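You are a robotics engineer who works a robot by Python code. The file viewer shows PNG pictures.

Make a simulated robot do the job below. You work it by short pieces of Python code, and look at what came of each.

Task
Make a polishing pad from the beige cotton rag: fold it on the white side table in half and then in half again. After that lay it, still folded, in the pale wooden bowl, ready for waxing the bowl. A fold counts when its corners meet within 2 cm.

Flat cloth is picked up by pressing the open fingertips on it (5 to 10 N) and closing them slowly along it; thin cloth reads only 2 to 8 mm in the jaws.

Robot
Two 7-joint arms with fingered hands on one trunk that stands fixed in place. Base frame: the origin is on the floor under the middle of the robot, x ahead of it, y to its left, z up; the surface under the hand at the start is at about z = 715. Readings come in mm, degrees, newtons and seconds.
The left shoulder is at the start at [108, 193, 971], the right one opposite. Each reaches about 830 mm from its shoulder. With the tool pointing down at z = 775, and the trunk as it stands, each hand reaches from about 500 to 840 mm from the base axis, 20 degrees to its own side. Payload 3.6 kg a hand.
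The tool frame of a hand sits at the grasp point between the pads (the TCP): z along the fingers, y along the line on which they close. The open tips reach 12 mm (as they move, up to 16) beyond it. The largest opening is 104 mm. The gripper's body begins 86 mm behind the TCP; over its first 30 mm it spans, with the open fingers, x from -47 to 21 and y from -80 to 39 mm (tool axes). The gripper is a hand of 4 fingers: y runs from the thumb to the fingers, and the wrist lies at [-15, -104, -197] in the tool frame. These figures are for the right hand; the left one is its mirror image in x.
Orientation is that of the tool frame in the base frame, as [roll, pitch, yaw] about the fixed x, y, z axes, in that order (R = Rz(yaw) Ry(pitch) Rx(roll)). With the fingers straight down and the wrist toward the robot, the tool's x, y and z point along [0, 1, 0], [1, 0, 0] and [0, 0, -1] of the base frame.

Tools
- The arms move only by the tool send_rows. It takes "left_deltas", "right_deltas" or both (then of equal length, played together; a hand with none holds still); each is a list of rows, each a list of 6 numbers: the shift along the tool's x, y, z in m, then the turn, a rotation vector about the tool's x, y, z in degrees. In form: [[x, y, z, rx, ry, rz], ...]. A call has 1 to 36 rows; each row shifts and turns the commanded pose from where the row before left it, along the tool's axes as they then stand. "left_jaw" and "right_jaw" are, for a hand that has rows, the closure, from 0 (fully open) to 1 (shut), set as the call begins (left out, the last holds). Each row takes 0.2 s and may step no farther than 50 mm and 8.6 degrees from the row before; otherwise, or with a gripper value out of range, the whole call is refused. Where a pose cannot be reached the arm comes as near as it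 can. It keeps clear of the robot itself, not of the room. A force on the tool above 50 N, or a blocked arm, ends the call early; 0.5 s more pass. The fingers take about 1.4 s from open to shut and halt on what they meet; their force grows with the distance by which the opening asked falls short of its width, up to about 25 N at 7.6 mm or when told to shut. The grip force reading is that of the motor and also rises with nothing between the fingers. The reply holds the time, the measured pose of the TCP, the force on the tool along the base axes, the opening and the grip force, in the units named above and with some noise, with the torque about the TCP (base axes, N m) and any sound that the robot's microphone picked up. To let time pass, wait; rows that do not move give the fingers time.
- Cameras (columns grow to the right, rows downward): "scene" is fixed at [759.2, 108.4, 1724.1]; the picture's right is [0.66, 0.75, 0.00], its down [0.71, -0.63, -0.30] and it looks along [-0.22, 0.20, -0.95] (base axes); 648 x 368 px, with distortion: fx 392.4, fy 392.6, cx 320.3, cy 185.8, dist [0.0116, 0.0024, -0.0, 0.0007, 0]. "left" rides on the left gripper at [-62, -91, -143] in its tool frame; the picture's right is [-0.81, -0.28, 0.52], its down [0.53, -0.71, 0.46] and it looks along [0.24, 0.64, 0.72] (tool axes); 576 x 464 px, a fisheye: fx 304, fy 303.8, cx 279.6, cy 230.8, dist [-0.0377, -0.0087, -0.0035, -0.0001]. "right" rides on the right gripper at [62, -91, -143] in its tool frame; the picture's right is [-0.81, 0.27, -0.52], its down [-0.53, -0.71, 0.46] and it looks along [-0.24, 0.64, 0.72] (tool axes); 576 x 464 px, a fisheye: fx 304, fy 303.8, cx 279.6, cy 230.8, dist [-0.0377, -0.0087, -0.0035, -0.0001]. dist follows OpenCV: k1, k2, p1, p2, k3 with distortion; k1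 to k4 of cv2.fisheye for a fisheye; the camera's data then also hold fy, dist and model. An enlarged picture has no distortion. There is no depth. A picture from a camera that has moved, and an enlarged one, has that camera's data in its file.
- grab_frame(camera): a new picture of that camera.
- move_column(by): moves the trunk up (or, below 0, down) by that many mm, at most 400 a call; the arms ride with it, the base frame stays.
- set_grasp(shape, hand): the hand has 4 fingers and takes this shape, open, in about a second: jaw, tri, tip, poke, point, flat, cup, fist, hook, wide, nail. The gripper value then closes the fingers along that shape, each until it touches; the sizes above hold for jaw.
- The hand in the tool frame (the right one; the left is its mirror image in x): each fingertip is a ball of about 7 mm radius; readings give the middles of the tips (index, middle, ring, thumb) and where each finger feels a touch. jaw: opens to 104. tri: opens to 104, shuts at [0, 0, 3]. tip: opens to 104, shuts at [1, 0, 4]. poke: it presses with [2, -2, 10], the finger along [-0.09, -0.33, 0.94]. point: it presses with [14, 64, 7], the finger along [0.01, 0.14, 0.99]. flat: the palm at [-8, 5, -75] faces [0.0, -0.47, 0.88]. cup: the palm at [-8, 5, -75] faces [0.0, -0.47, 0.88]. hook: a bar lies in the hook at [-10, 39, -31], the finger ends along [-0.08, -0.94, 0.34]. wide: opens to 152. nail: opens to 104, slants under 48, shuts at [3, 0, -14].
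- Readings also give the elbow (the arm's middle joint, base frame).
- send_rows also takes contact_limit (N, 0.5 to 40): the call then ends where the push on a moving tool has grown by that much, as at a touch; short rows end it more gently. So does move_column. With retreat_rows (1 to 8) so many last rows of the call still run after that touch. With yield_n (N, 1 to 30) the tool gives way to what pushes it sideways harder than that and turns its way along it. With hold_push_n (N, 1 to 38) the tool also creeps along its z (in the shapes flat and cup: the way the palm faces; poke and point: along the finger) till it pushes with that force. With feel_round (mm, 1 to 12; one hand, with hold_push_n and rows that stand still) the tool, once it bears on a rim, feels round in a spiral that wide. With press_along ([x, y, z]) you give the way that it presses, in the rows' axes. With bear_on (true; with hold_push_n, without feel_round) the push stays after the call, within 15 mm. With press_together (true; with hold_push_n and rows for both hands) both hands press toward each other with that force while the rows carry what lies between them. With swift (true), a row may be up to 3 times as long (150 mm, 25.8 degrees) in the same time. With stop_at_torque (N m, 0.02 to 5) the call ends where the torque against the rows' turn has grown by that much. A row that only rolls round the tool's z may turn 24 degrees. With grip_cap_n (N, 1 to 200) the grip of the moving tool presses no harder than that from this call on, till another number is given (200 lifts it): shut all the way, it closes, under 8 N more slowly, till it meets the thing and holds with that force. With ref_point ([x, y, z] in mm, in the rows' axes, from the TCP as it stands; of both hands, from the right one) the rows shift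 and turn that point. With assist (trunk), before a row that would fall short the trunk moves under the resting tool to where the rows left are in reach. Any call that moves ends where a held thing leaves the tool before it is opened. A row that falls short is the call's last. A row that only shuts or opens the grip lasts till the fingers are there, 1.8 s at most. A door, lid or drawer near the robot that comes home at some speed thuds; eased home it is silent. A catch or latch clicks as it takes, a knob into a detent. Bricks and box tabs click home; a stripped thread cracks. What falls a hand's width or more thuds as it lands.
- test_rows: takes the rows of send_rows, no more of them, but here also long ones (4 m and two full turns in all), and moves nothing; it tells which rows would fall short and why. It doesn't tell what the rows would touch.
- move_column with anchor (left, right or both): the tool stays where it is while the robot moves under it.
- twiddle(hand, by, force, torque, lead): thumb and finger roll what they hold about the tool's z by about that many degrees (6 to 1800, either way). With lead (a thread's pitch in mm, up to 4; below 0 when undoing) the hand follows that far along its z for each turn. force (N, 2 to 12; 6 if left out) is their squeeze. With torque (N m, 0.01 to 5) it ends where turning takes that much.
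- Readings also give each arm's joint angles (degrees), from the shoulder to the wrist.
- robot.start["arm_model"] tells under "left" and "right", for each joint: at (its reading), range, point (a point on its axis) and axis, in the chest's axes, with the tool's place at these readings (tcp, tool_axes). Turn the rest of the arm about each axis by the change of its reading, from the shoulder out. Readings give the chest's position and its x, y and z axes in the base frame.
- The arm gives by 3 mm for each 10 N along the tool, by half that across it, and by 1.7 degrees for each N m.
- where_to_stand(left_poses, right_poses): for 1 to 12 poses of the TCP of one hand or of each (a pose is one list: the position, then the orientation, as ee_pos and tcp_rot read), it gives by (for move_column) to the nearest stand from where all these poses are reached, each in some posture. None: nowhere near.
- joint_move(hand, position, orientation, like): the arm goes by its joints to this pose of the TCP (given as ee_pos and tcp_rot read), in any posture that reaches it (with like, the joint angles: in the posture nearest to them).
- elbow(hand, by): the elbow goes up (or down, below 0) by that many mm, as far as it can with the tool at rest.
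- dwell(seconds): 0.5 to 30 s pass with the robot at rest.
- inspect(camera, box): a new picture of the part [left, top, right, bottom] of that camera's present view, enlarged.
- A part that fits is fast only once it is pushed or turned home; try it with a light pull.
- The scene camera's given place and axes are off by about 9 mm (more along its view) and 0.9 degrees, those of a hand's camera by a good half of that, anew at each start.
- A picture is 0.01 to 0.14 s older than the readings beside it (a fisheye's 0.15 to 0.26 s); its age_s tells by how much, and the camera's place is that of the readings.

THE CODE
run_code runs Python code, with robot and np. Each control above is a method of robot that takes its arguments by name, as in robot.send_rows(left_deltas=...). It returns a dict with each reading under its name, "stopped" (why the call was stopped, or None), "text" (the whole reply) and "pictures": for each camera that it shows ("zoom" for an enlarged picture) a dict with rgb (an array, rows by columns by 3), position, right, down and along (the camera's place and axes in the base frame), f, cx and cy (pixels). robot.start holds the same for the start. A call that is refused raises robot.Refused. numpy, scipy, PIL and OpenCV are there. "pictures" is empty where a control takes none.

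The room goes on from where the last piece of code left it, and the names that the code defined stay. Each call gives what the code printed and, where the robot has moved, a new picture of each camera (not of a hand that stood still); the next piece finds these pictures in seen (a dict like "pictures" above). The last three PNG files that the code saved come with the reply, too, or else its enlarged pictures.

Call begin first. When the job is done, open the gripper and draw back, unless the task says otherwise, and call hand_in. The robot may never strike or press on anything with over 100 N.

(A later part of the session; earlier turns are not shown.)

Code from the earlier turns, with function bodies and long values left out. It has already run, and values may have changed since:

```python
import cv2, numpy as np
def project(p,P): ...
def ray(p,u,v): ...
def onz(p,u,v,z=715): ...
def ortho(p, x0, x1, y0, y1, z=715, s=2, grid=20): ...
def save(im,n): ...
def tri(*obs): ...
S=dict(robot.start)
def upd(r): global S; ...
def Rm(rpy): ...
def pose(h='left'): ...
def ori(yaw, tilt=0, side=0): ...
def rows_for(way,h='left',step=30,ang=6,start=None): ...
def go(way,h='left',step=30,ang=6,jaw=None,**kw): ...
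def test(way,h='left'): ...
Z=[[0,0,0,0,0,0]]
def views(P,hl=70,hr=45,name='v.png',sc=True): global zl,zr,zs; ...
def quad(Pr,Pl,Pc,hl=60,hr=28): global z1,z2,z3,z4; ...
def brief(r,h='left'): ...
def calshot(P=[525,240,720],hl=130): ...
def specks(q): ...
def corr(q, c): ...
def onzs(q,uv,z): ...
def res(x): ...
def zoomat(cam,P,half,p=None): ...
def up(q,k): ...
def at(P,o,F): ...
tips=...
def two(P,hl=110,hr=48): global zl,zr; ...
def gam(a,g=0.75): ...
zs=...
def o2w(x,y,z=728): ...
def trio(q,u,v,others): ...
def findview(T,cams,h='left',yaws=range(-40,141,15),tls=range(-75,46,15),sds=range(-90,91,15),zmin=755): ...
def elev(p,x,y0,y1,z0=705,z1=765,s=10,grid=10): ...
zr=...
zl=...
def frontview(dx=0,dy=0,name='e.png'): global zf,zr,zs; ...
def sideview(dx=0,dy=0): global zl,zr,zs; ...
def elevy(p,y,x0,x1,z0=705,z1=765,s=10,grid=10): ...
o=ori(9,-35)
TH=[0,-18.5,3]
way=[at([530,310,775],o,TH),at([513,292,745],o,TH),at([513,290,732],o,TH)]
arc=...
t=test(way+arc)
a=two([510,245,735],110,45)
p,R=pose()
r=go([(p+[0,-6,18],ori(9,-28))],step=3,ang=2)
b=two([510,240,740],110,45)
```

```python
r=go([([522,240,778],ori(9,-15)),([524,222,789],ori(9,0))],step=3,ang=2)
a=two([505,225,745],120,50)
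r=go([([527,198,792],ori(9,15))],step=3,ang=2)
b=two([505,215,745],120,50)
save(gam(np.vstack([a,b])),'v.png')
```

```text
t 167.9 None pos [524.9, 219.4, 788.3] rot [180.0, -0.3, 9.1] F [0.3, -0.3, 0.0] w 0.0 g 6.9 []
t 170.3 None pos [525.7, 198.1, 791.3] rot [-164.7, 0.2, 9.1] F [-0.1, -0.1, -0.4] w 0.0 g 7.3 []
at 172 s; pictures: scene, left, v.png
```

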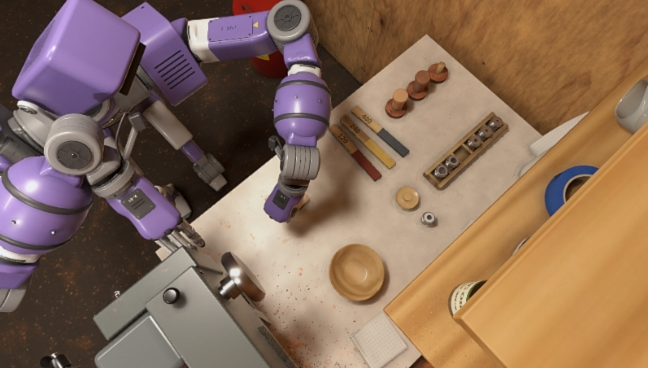

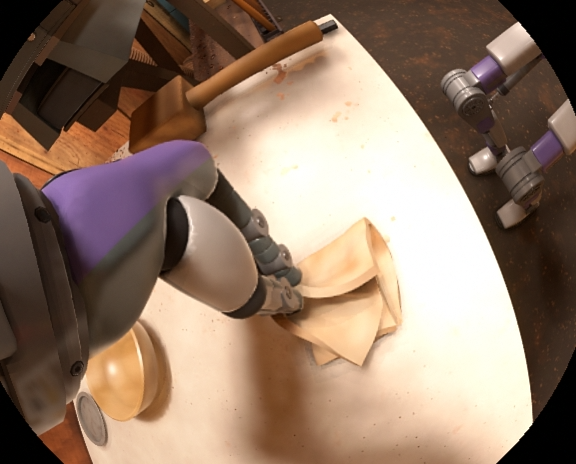

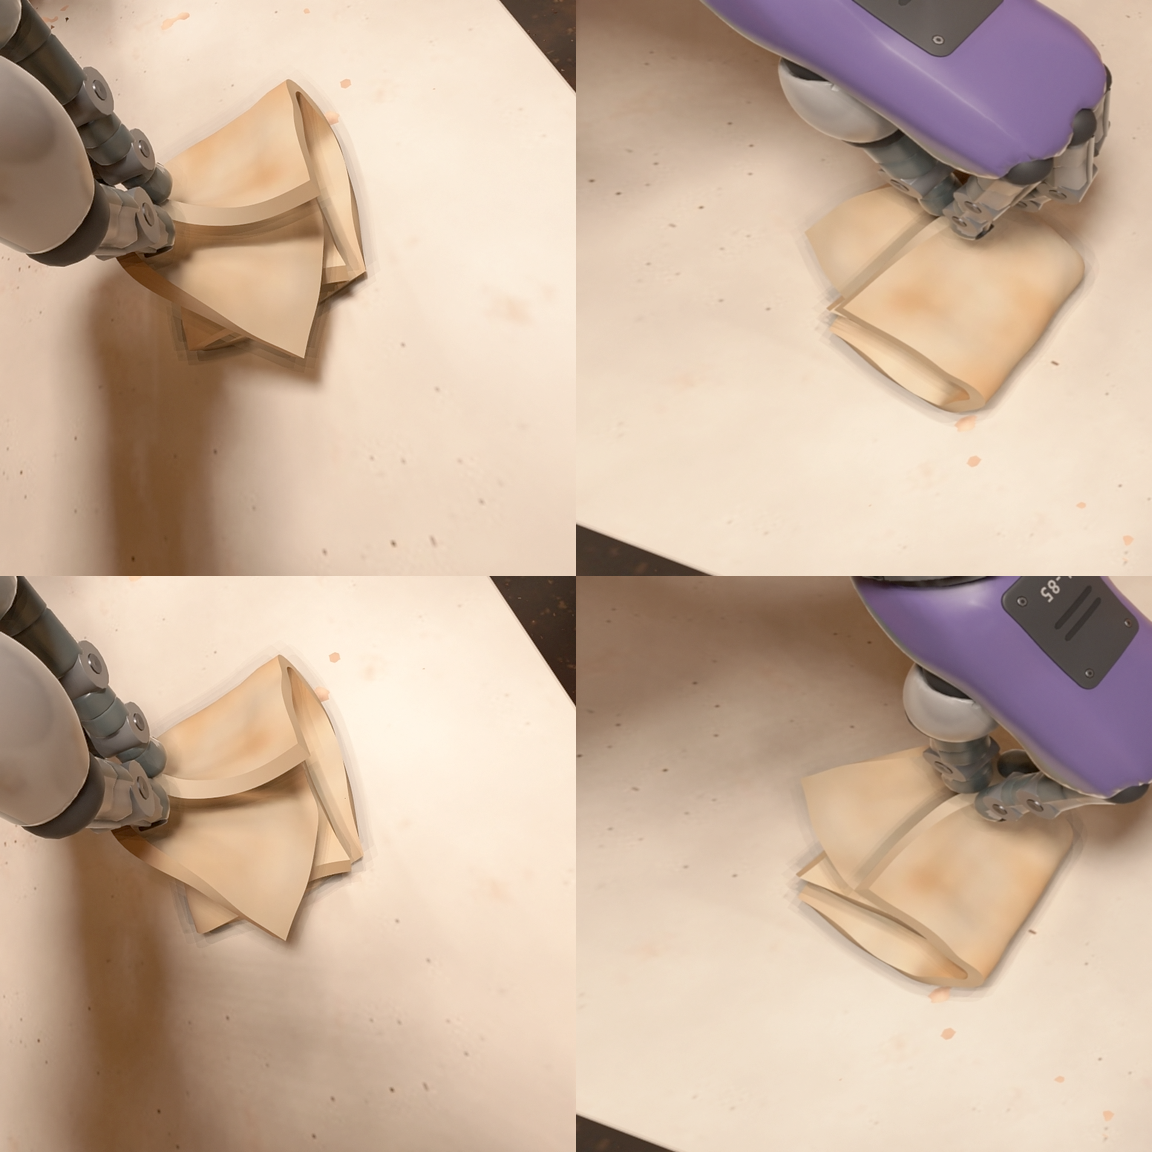

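```python
r=go([([524,178,790],ori(9,27))],step=3,ang=2)
a=two([505,205,745],120,50)
r=go([([522,155,780],ori(9,35))],step=3,ang=2)
b=two([505,195,740],120,50)
save(gam(np.vstack([a,b])),'v.png')
```

```text
t 173.6 None pos [524.1, 179.6, 790.0] rot [-153.5, 0.3, 9.1] F [-0.5, 0.4, -0.5] w 0.0 g 7.1 []
t 176.0 None pos [520.8, 153.9, 781.8] rot [-144.9, 0.0, 9.0] F [-0.4, 0.0, 0.2] w 0.0 g 6.9 []
at 176 s; pictures: scene, left, v.png
```

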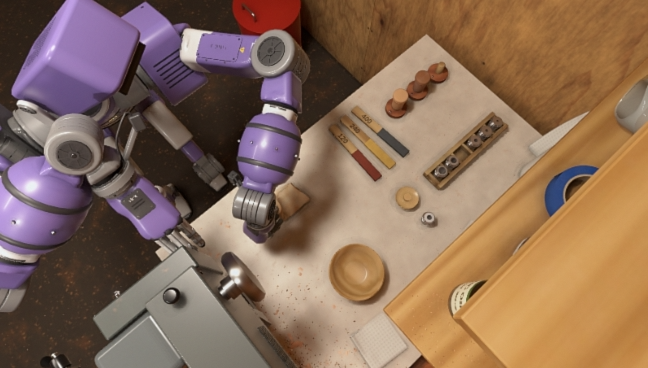

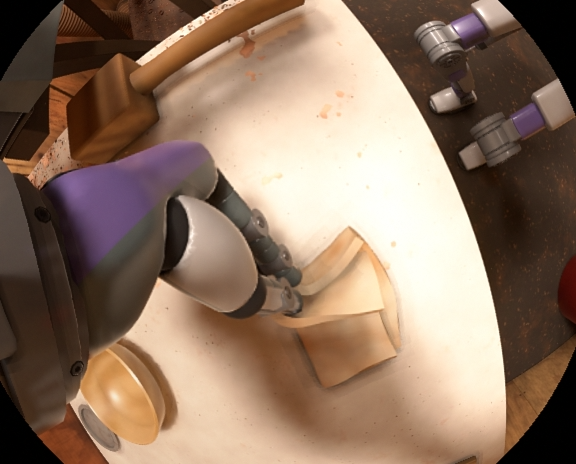

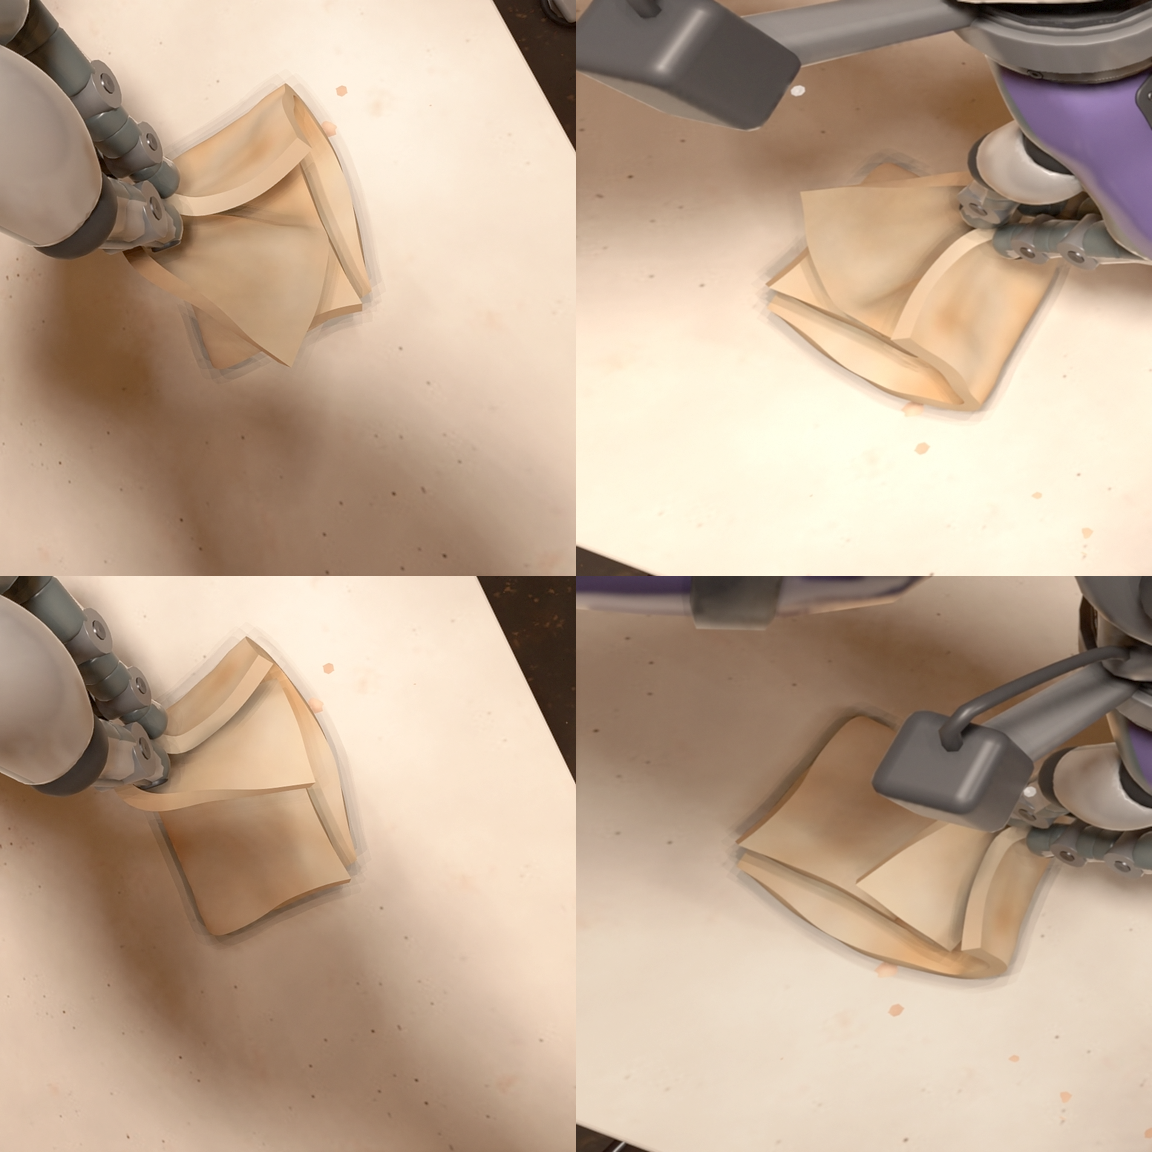

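```python
way=[([524,133,768],ori(9,32)),([526,116,752],ori(9,28))]
print(test(way).split('\n')[0])
r=go(way[:1],step=3,ang=2)
a=two([505,180,735],125,55)
r=go(way[1:],step=3,ang=2,contact_limit=4)
b=two([505,175,730],135,55)
save(gam(np.vstack([a,b])),'v.png')
```

```text
every row is in reach
t 178.2 None pos [525.3, 133.7, 768.1] rot [-147.7, -0.3, 9.0] F [0.4, 0.7, 0.6] w 0.0 g 7.2 []
t 180.4 None pos [523.9, 114.8, 751.5] rot [-152.4, 0.1, 8.7] F [-0.8, 0.4, -0.1] w 0.0 g 7.2 []
at 181 s; pictures: scene, left, v.png
```

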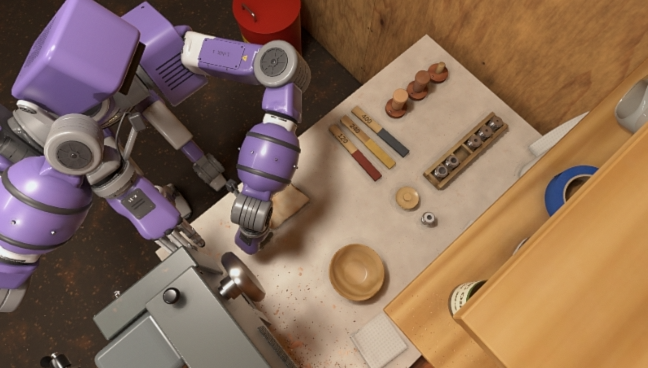

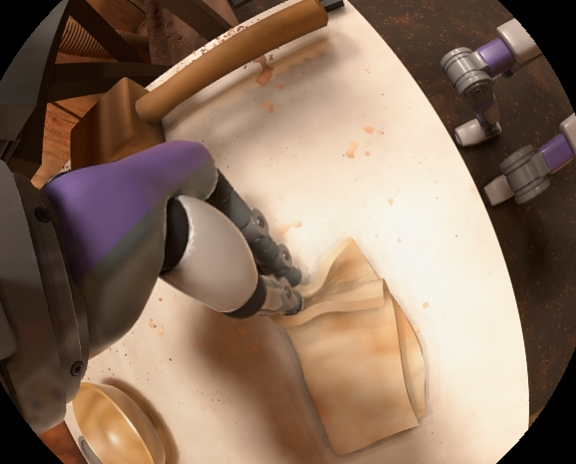

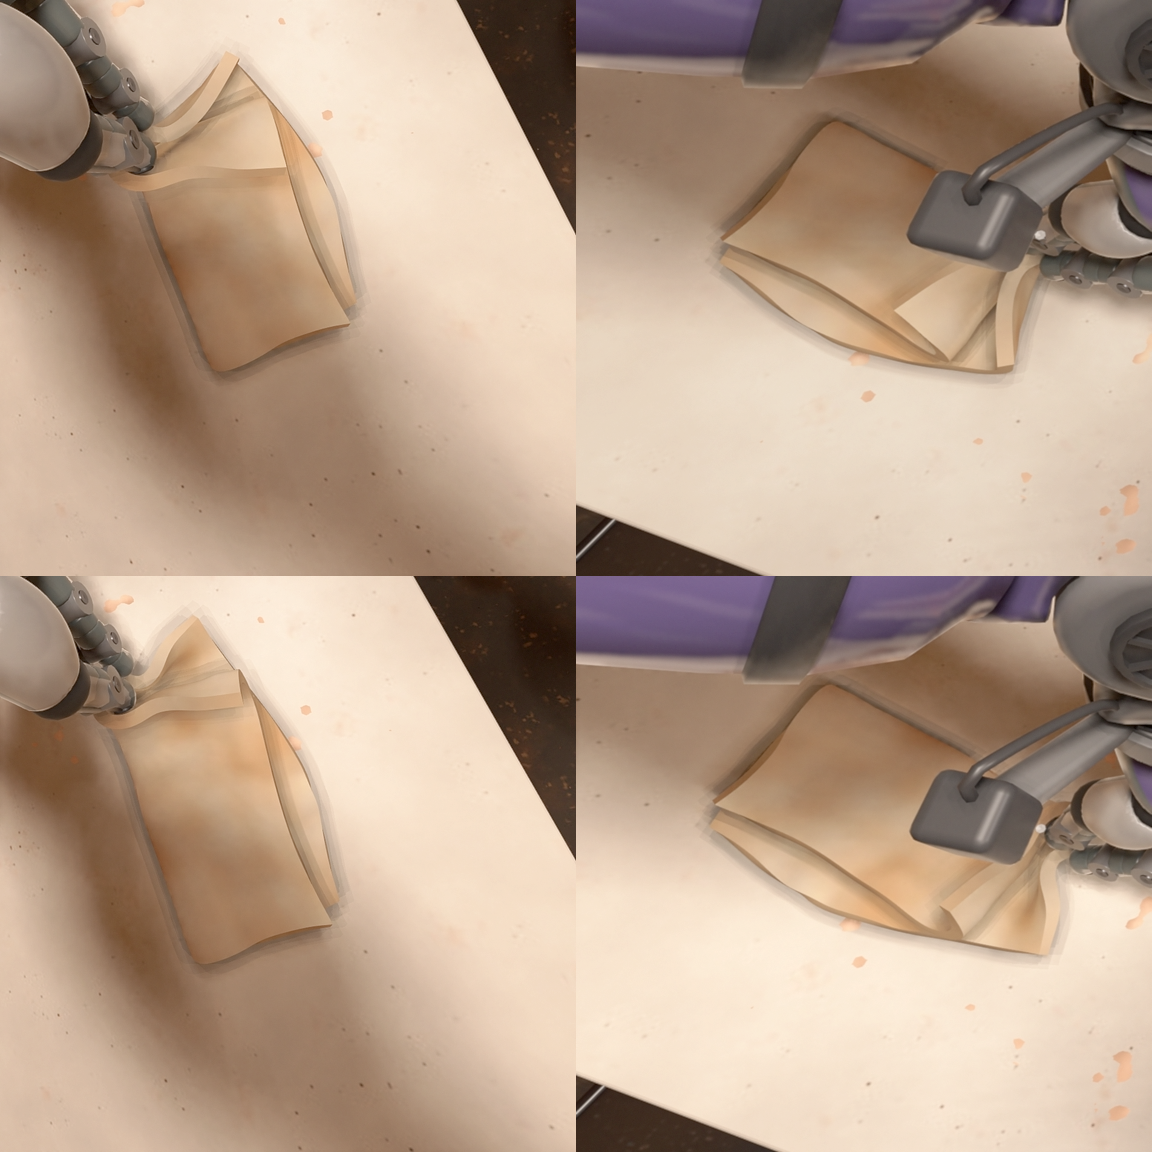

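```python
r=go([([526,106,741],ori(9,30))],step=2.5,ang=2,contact_limit=3);print(tips())
a=two([505,160,730],125,50)
r=upd(robot.send_rows(left_deltas=Z*4,left_jaw=0.84));brief(r);print(tips())
way=[([528,88,744],ori(9,24)),([530,78,752],ori(9,15))]
print(test(way).split('\n')[0])
r=go(way,step=3,ang=2,contact_limit=3)
b=two([505,160,730],125,55)
save(gam(np.vstack([a,b])),'v.png')
```

```text
t 182.3 None pos [526.3, 105.9, 740.0] rot [-150.0, 0.0, 9.3] F [-0.3, 1.2, -0.7] w 0.0 g 6.8 []
[[519.5 105.2 737.7]
 [536.5 111.  738.3]
 [553.2 111.1 739.3]
 [523.2 120.1 740.7]]
t 184.6 None pos [526.8, 105.9, 739.9] rot [-150.0, 0.0, 9.2] F [0.0, -0.6, -0.3] w 19.0 g 0.0 []
[[522.7  94.5 730.2]
 [539.   96.2 728.1]
 [556.9  96.7 731.4]
 [524.8 120.7 745.5]]
every row is in reach
t 187.5 None pos [531.2, 78.7, 751.9] rot [-164.6, 0.0, 8.9] F [-0.6, 0.4, -0.4] w 18.8 g 0.2 []
at 188 s; pictures: scene, left, v.png
```

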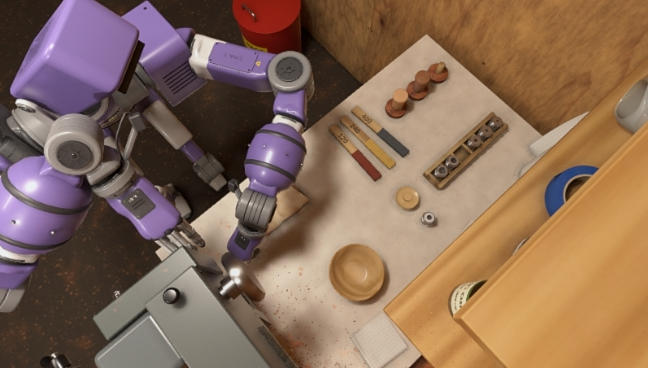

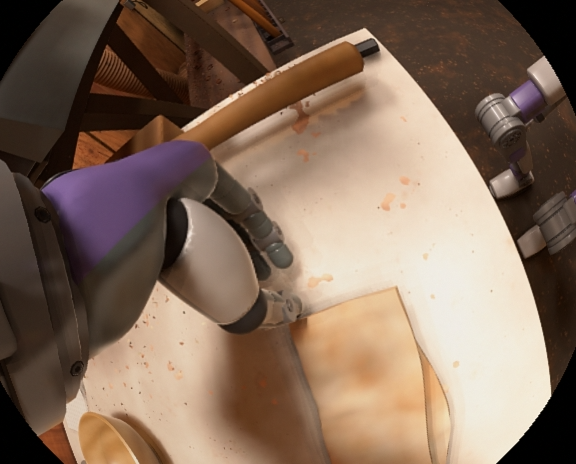

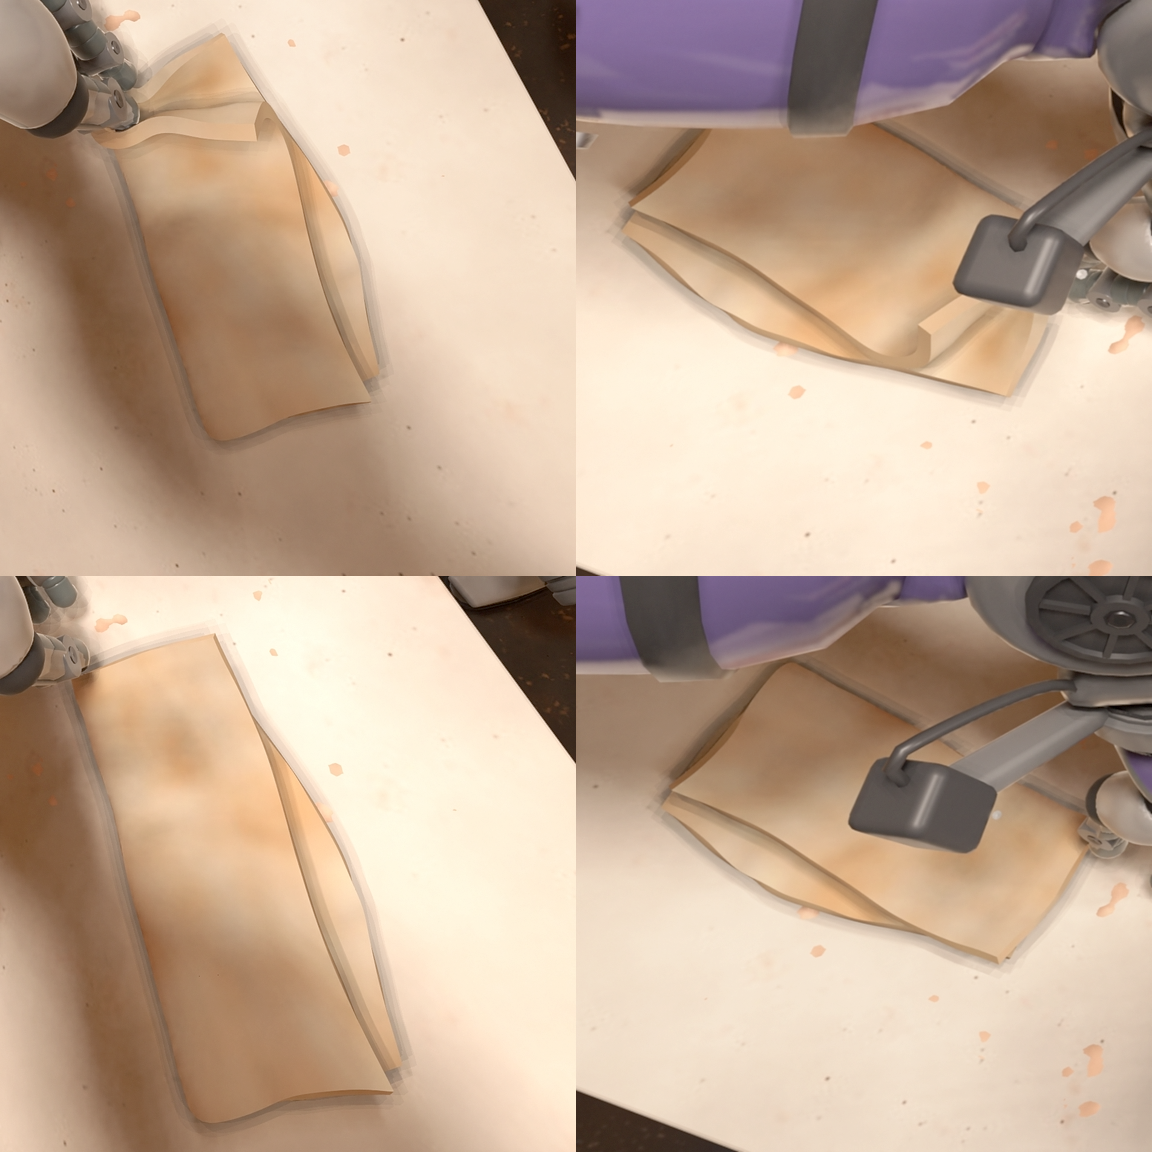

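```python
way=[([528,90,785],ori(9,5)),([520,200,815],ori(15,0)),([530,270,815],ori(60,0))]
t=test(way);print(t.split('\n')[0])
go(way,step=15,ang=5);upd(robot.dwell(seconds=1))
zl=zoomat('left',[497,178,722],115);zr=zoomat('right',[497,178,722],58);zs=zoomat('scene',[497,178,722],40)
save(np.vstack([np.hstack([ortho(q,430,570,80,275,z=723,s=4.5,grid=10) for q in (zl,zr)]),np.hstack([ortho(zs,430,570,80,275,z=723,s=4.5,grid=10)]*2)]),'o.png')
```

```text
every row is in reach
t 191.9 None pos [529.1, 271.0, 814.9] rot [179.9, 0.4, 59.9] F [-0.9, 0.1, 0.1] w 18.8 g 0.0 []
at 193 s; pictures: scene, left, o.png
```

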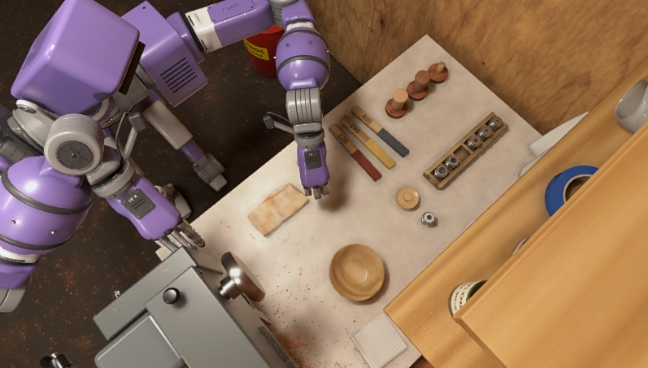

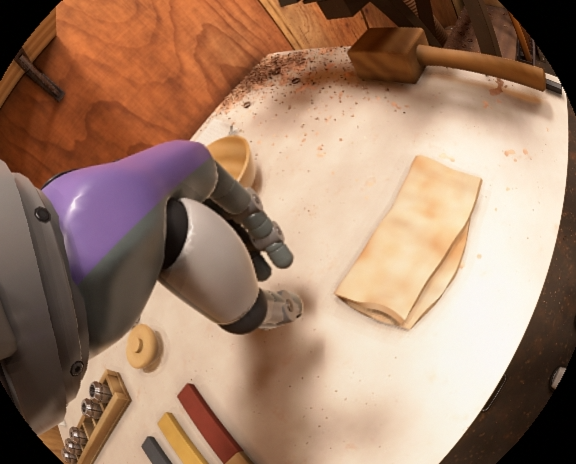

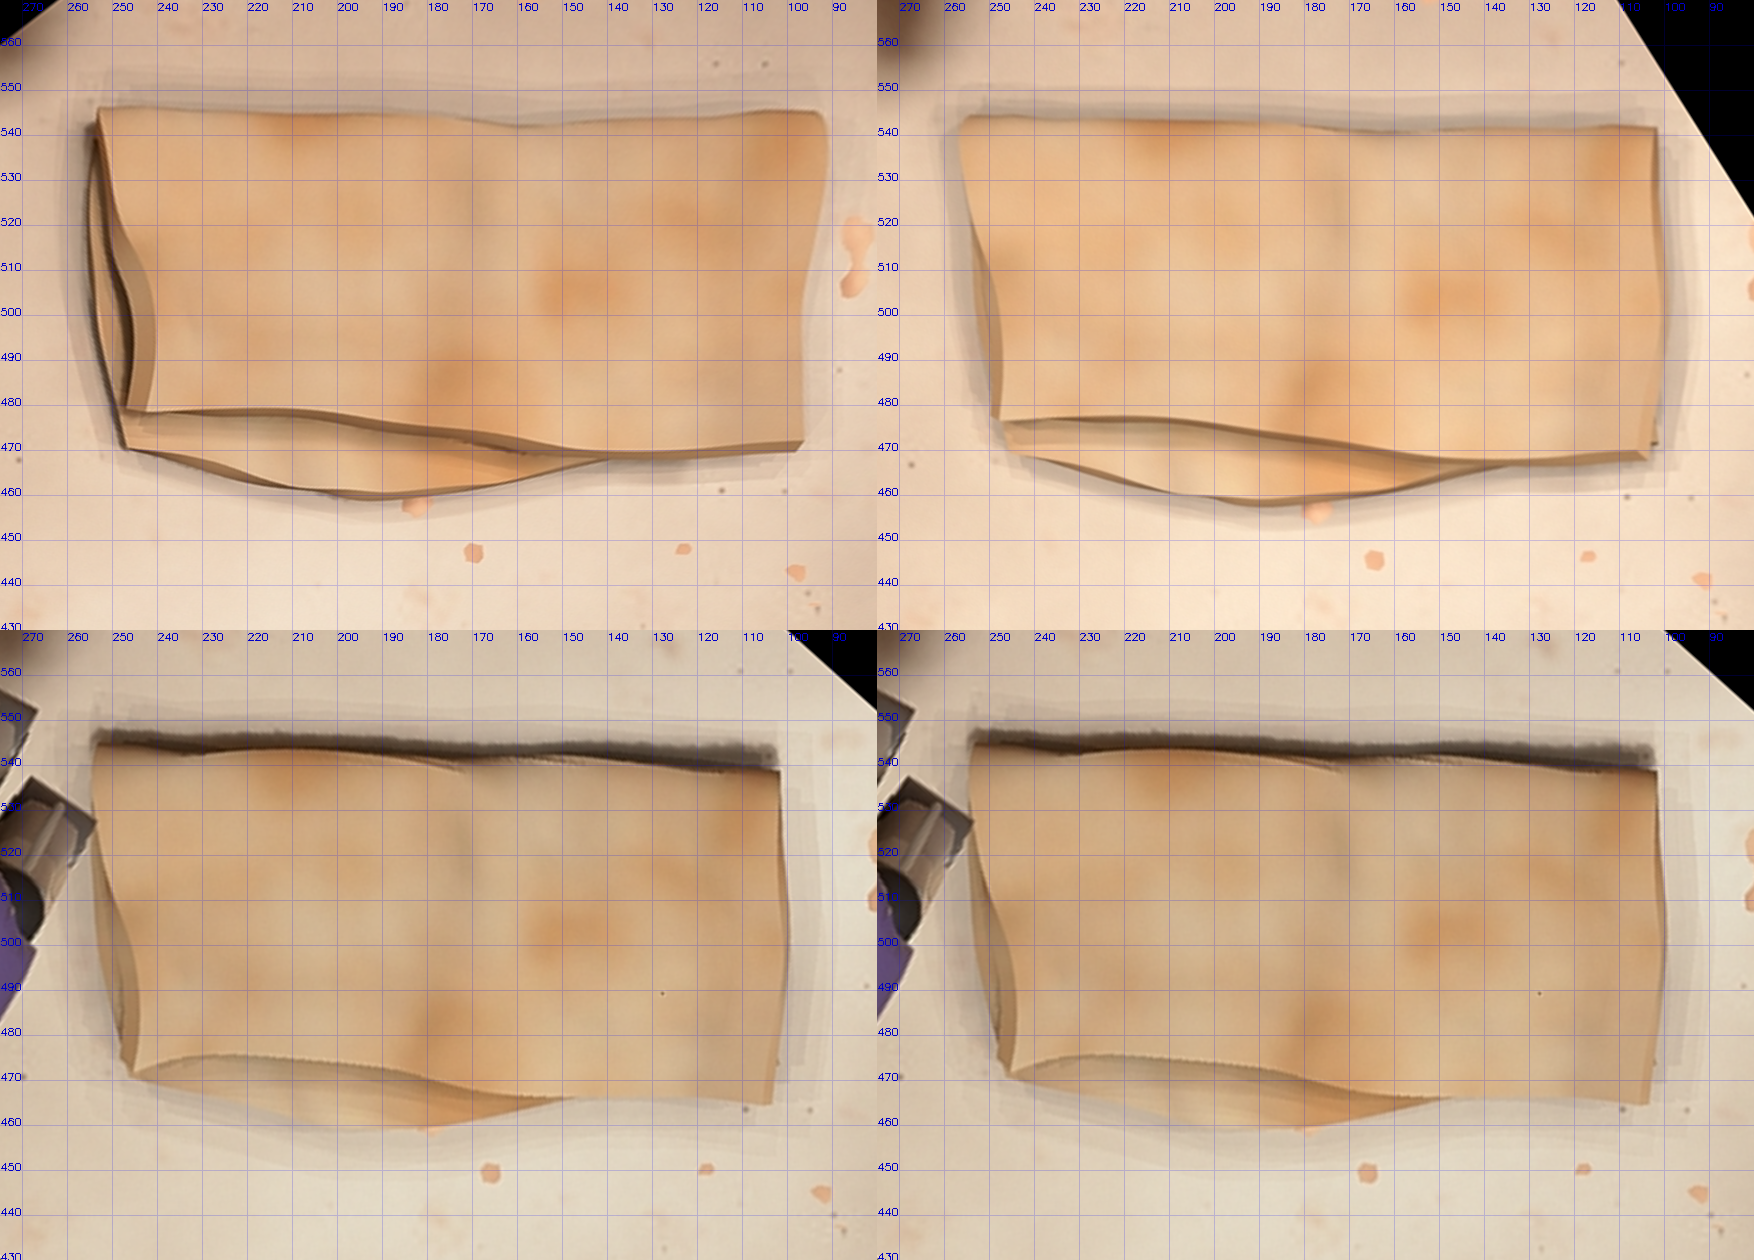

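```python
o=ori(3)
go([([505,200,795],ori(15)),([492,177.5,765],o)],step=15,jaw=0.62)
go([([492,177.5,745],o)],step=6)
p,R=pose()
r=go([([492,177.8,725],o)],step=2,contact_limit=3);print(tips())
r=upd(robot.send_rows(left_deltas=Z*6,hold_push_n=7));brief(r);print(tips())
views([490,177,725],125,52,'v1.png')
```

```text
t 195.6 None pos [492.7, 176.0, 765.7] rot [179.9, 0.2, 3.2] F [0.0, 0.2, -0.3] w 39.8 g 0.1 []
t 196.8 None pos [490.6, 179.3, 744.6] rot [-179.6, -0.2, 2.7] F [0.1, -1.1, 0.3] w 39.8 g 0.1 []
t 198.9 stopped in row 8 (left hand): the force on the tool changed by as much as was asked; the commanded pose now lies on the row's line, as far along as the tool got pos [492.0, 178.1, 732.5] rot [179.8, 0.0, 3.2] F [0.2, -0.9, 2.9] w 38.0 g 0.1 []
[[487.2 151.9 728.1]
 [504.  151.8 727.8]
 [522.1 153.  731.7]
 [490.6 206.6 729.1]]
t 200.7 None pos [492.5, 177.7, 731.5] rot [179.7, -0.1, 3.2] F [0.6, -0.3, 5.1] w 36.0 g 2.7 []
[[487.5 153.4 728.9]
 [503.8 154.2 728.6]
 [521.4 157.3 730.7]
 [490.1 197.8 729.3]]
at 201 s; pictures: scene, left, v1.png
```

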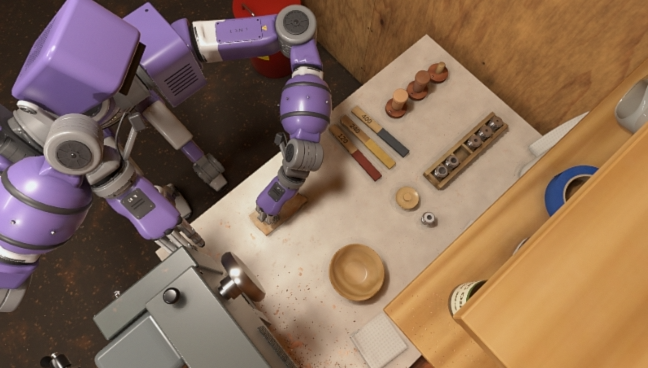

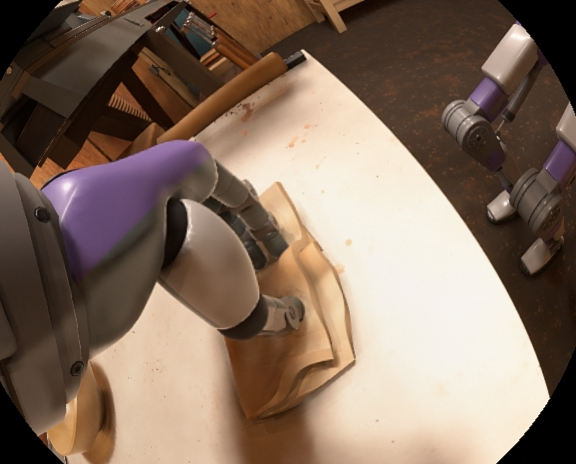

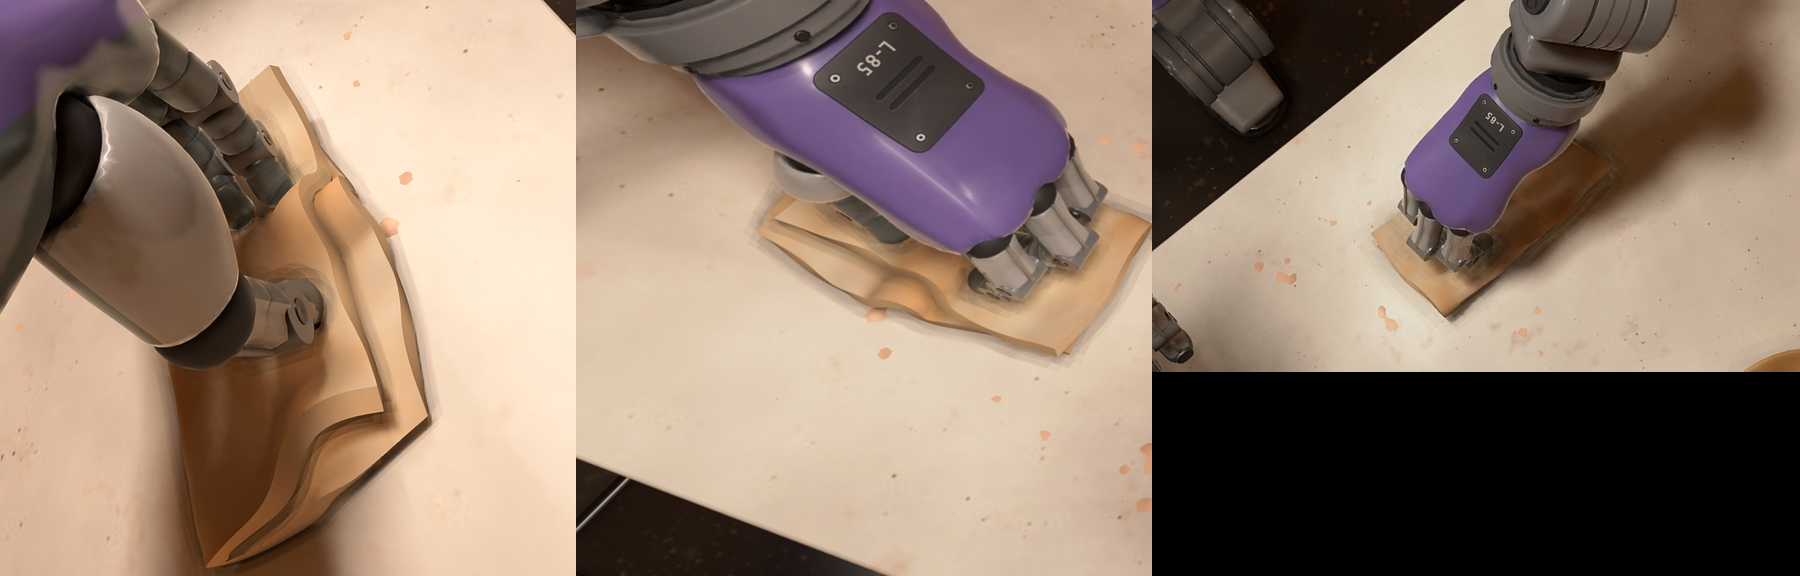

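```python
r=upd(robot.send_rows(left_deltas=Z*18,left_jaw=1.0,hold_push_n=7,grip_cap_n=7.5));brief(r);print(tips(),r['left_fingertips'])
zl=zoomat('left',[478,177,725],110);zr=zoomat('right',[480,175,725],42)
save(gam(np.hstack([up(zl,1.6)['rgb'],up(zr,1.6)['rgb']])),'v.png')
save(np.hstack([ortho(q,430,570,90,265,z=720,s=4.5,grid=10) for q in (zl,zr)]),'o.png')
```

```text
t 204.6 None pos [491.4, 175.8, 730.9] rot [179.6, -0.1, 3.2] F [1.7, -0.1, 6.8] w 14.6 g 7.9 []
[[487.3 163.  728.1]
 [503.3 163.5 727.3]
 [520.2 167.5 730.4]
 [490.4 185.3 729.4]] [[-4.8, 12.5, 2.9], [11.2, 12.9, 3.7], [28.3, 9.9, 0.6], [-0.5, -9.6, 1.4]]
at 205 s; pictures: scene, left, v.png, o.png
```

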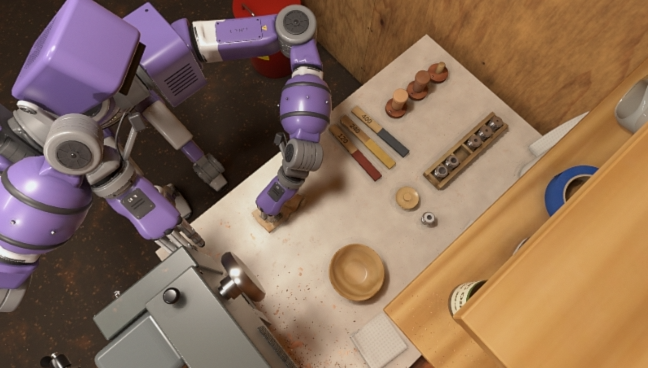

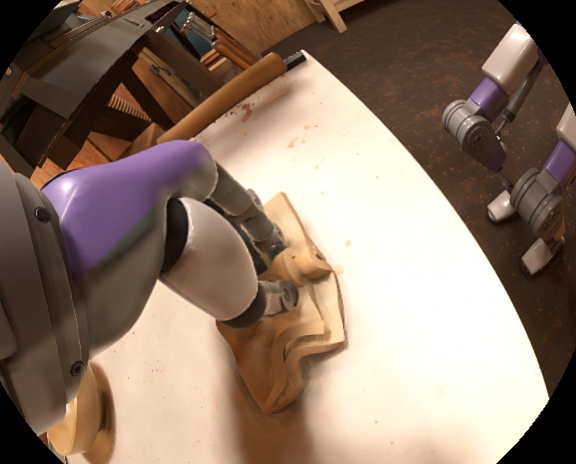

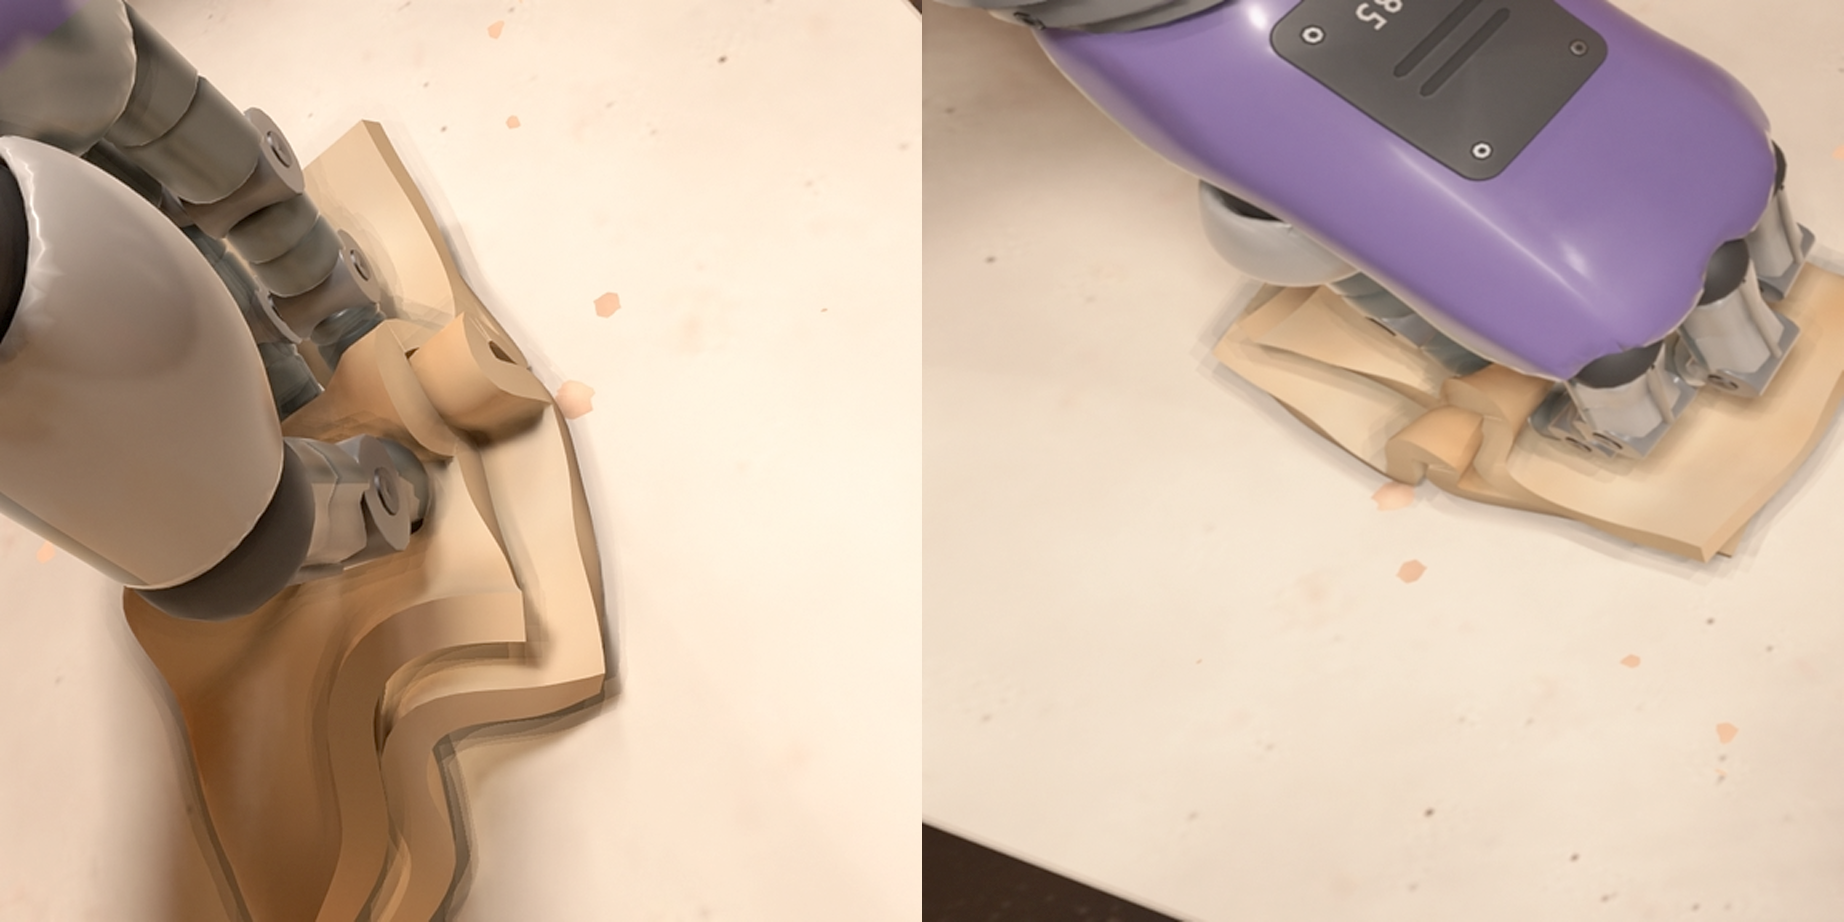

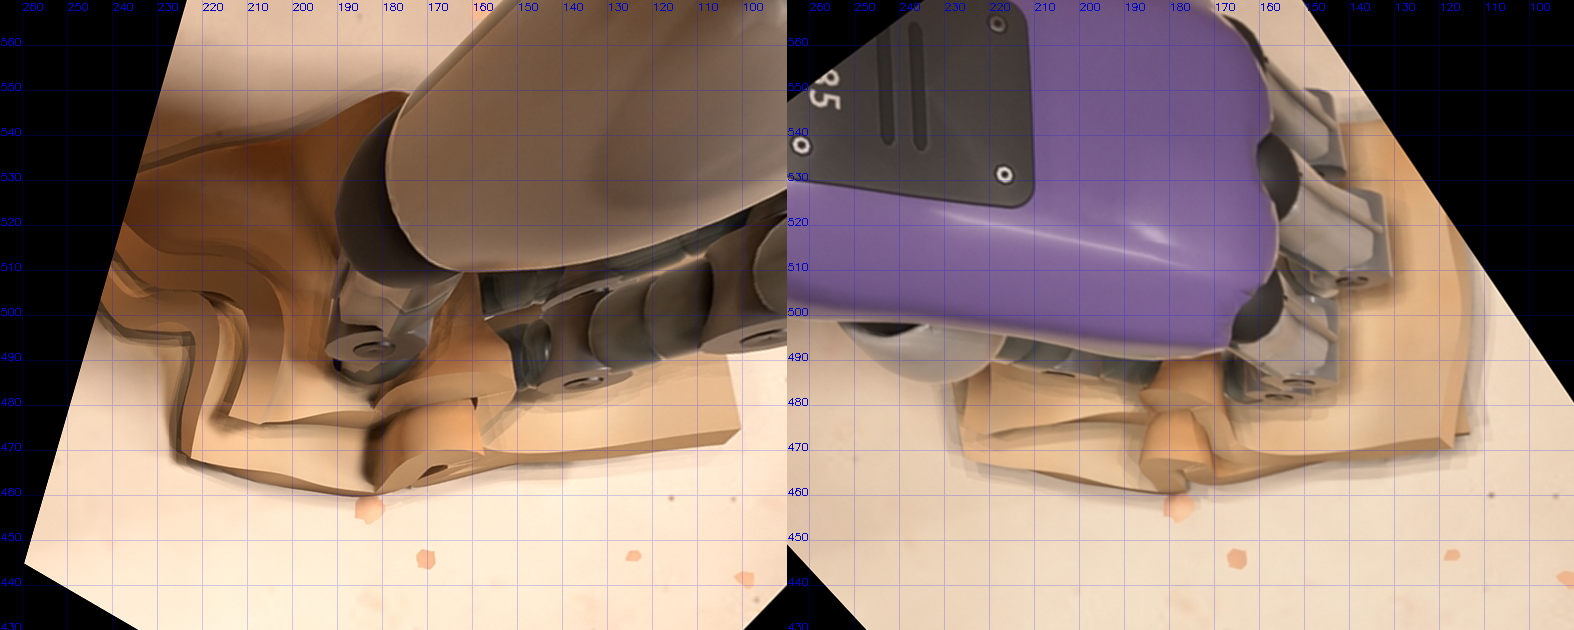

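```python
r=go([([492,176,755],ori(3))],step=3);print(r['left_fingertips'])
a=two([485,176,730],110,45)
r=go([([492,176,778],ori(3))],step=3);print(r['left_fingertips'])
b=two([485,176,745],110,45)
save(gam(np.vstack([a,b])),'v.png')
```

```text
t 206.7 None pos [494.0, 176.7, 751.6] rot [-179.8, 0.0, 2.8] F [0.1, -1.0, -0.6] w 14.2 g 7.3 []
[[-6.1, 14.3, 2.3], [10.6, 11.8, 3.0], [28.3, 9.9, 0.6], [-0.5, -9.6, 1.4]]
t 208.9 None pos [490.5, 176.2, 776.5] rot [-179.8, 0.1, 2.8] F [-0.3, 0.6, 0.4] w 14.2 g 7.6 []
[[-6.1, 14.3, 2.3], [10.6, 11.8, 3.0], [28.3, 9.9, 0.6], [-0.5, -9.6, 1.4]]
at 209 s; pictures: scene, left, v.png
```

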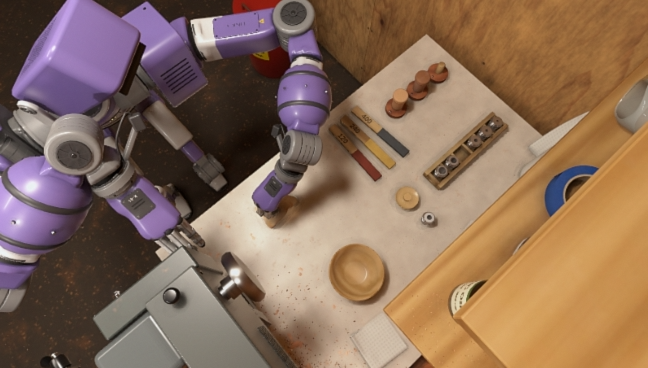

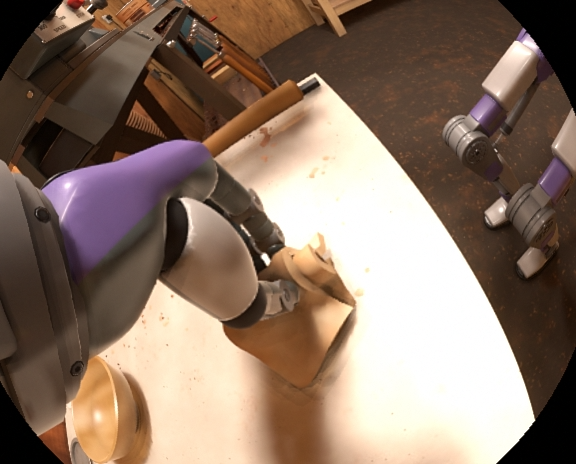

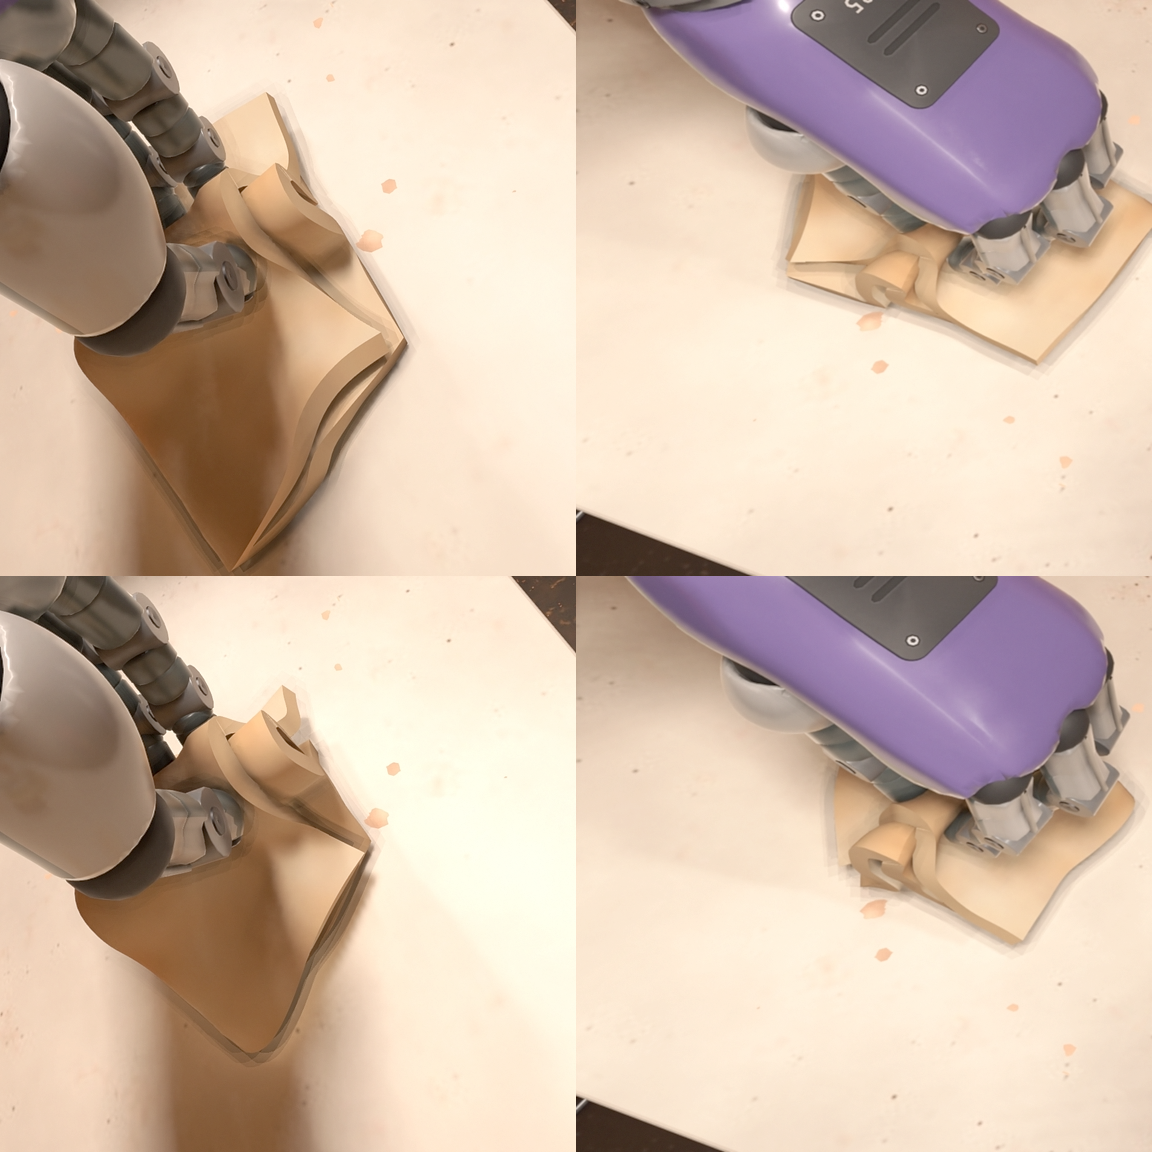

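```python
G=[2,2,2]
way=[at([493,215,785],ori(3,25),G),at([493,260,790],ori(3,50),G),at([493,305,790],ori(3,75),G)]
t=test(way+[at([495,280,778],ori(3,75),G),at([497,245,763],ori(3,62),G),at([499,200,738],ori(3,48),G)]);print(t.split('\n')[0])
if 'every row' in t:
    go(way,step=4,ang=2.5);print(S['left_fingertips'])
    views([490,310,755],110,45,'v1.png')
```

```text
every row is in reach
t 216.1 None pos [490.0, 303.8, 792.4] rot [-105.1, 0.1, 3.3] F [0.8, 0.9, 0.4] w 13.3 g 7.0 []
[[-6.0, 11.7, 2.1], [10.6, 11.8, 3.0], [28.1, 8.7, 1.8], [-0.4, -10.1, 1.3]]
at 216 s; pictures: scene, left, v1.png
```

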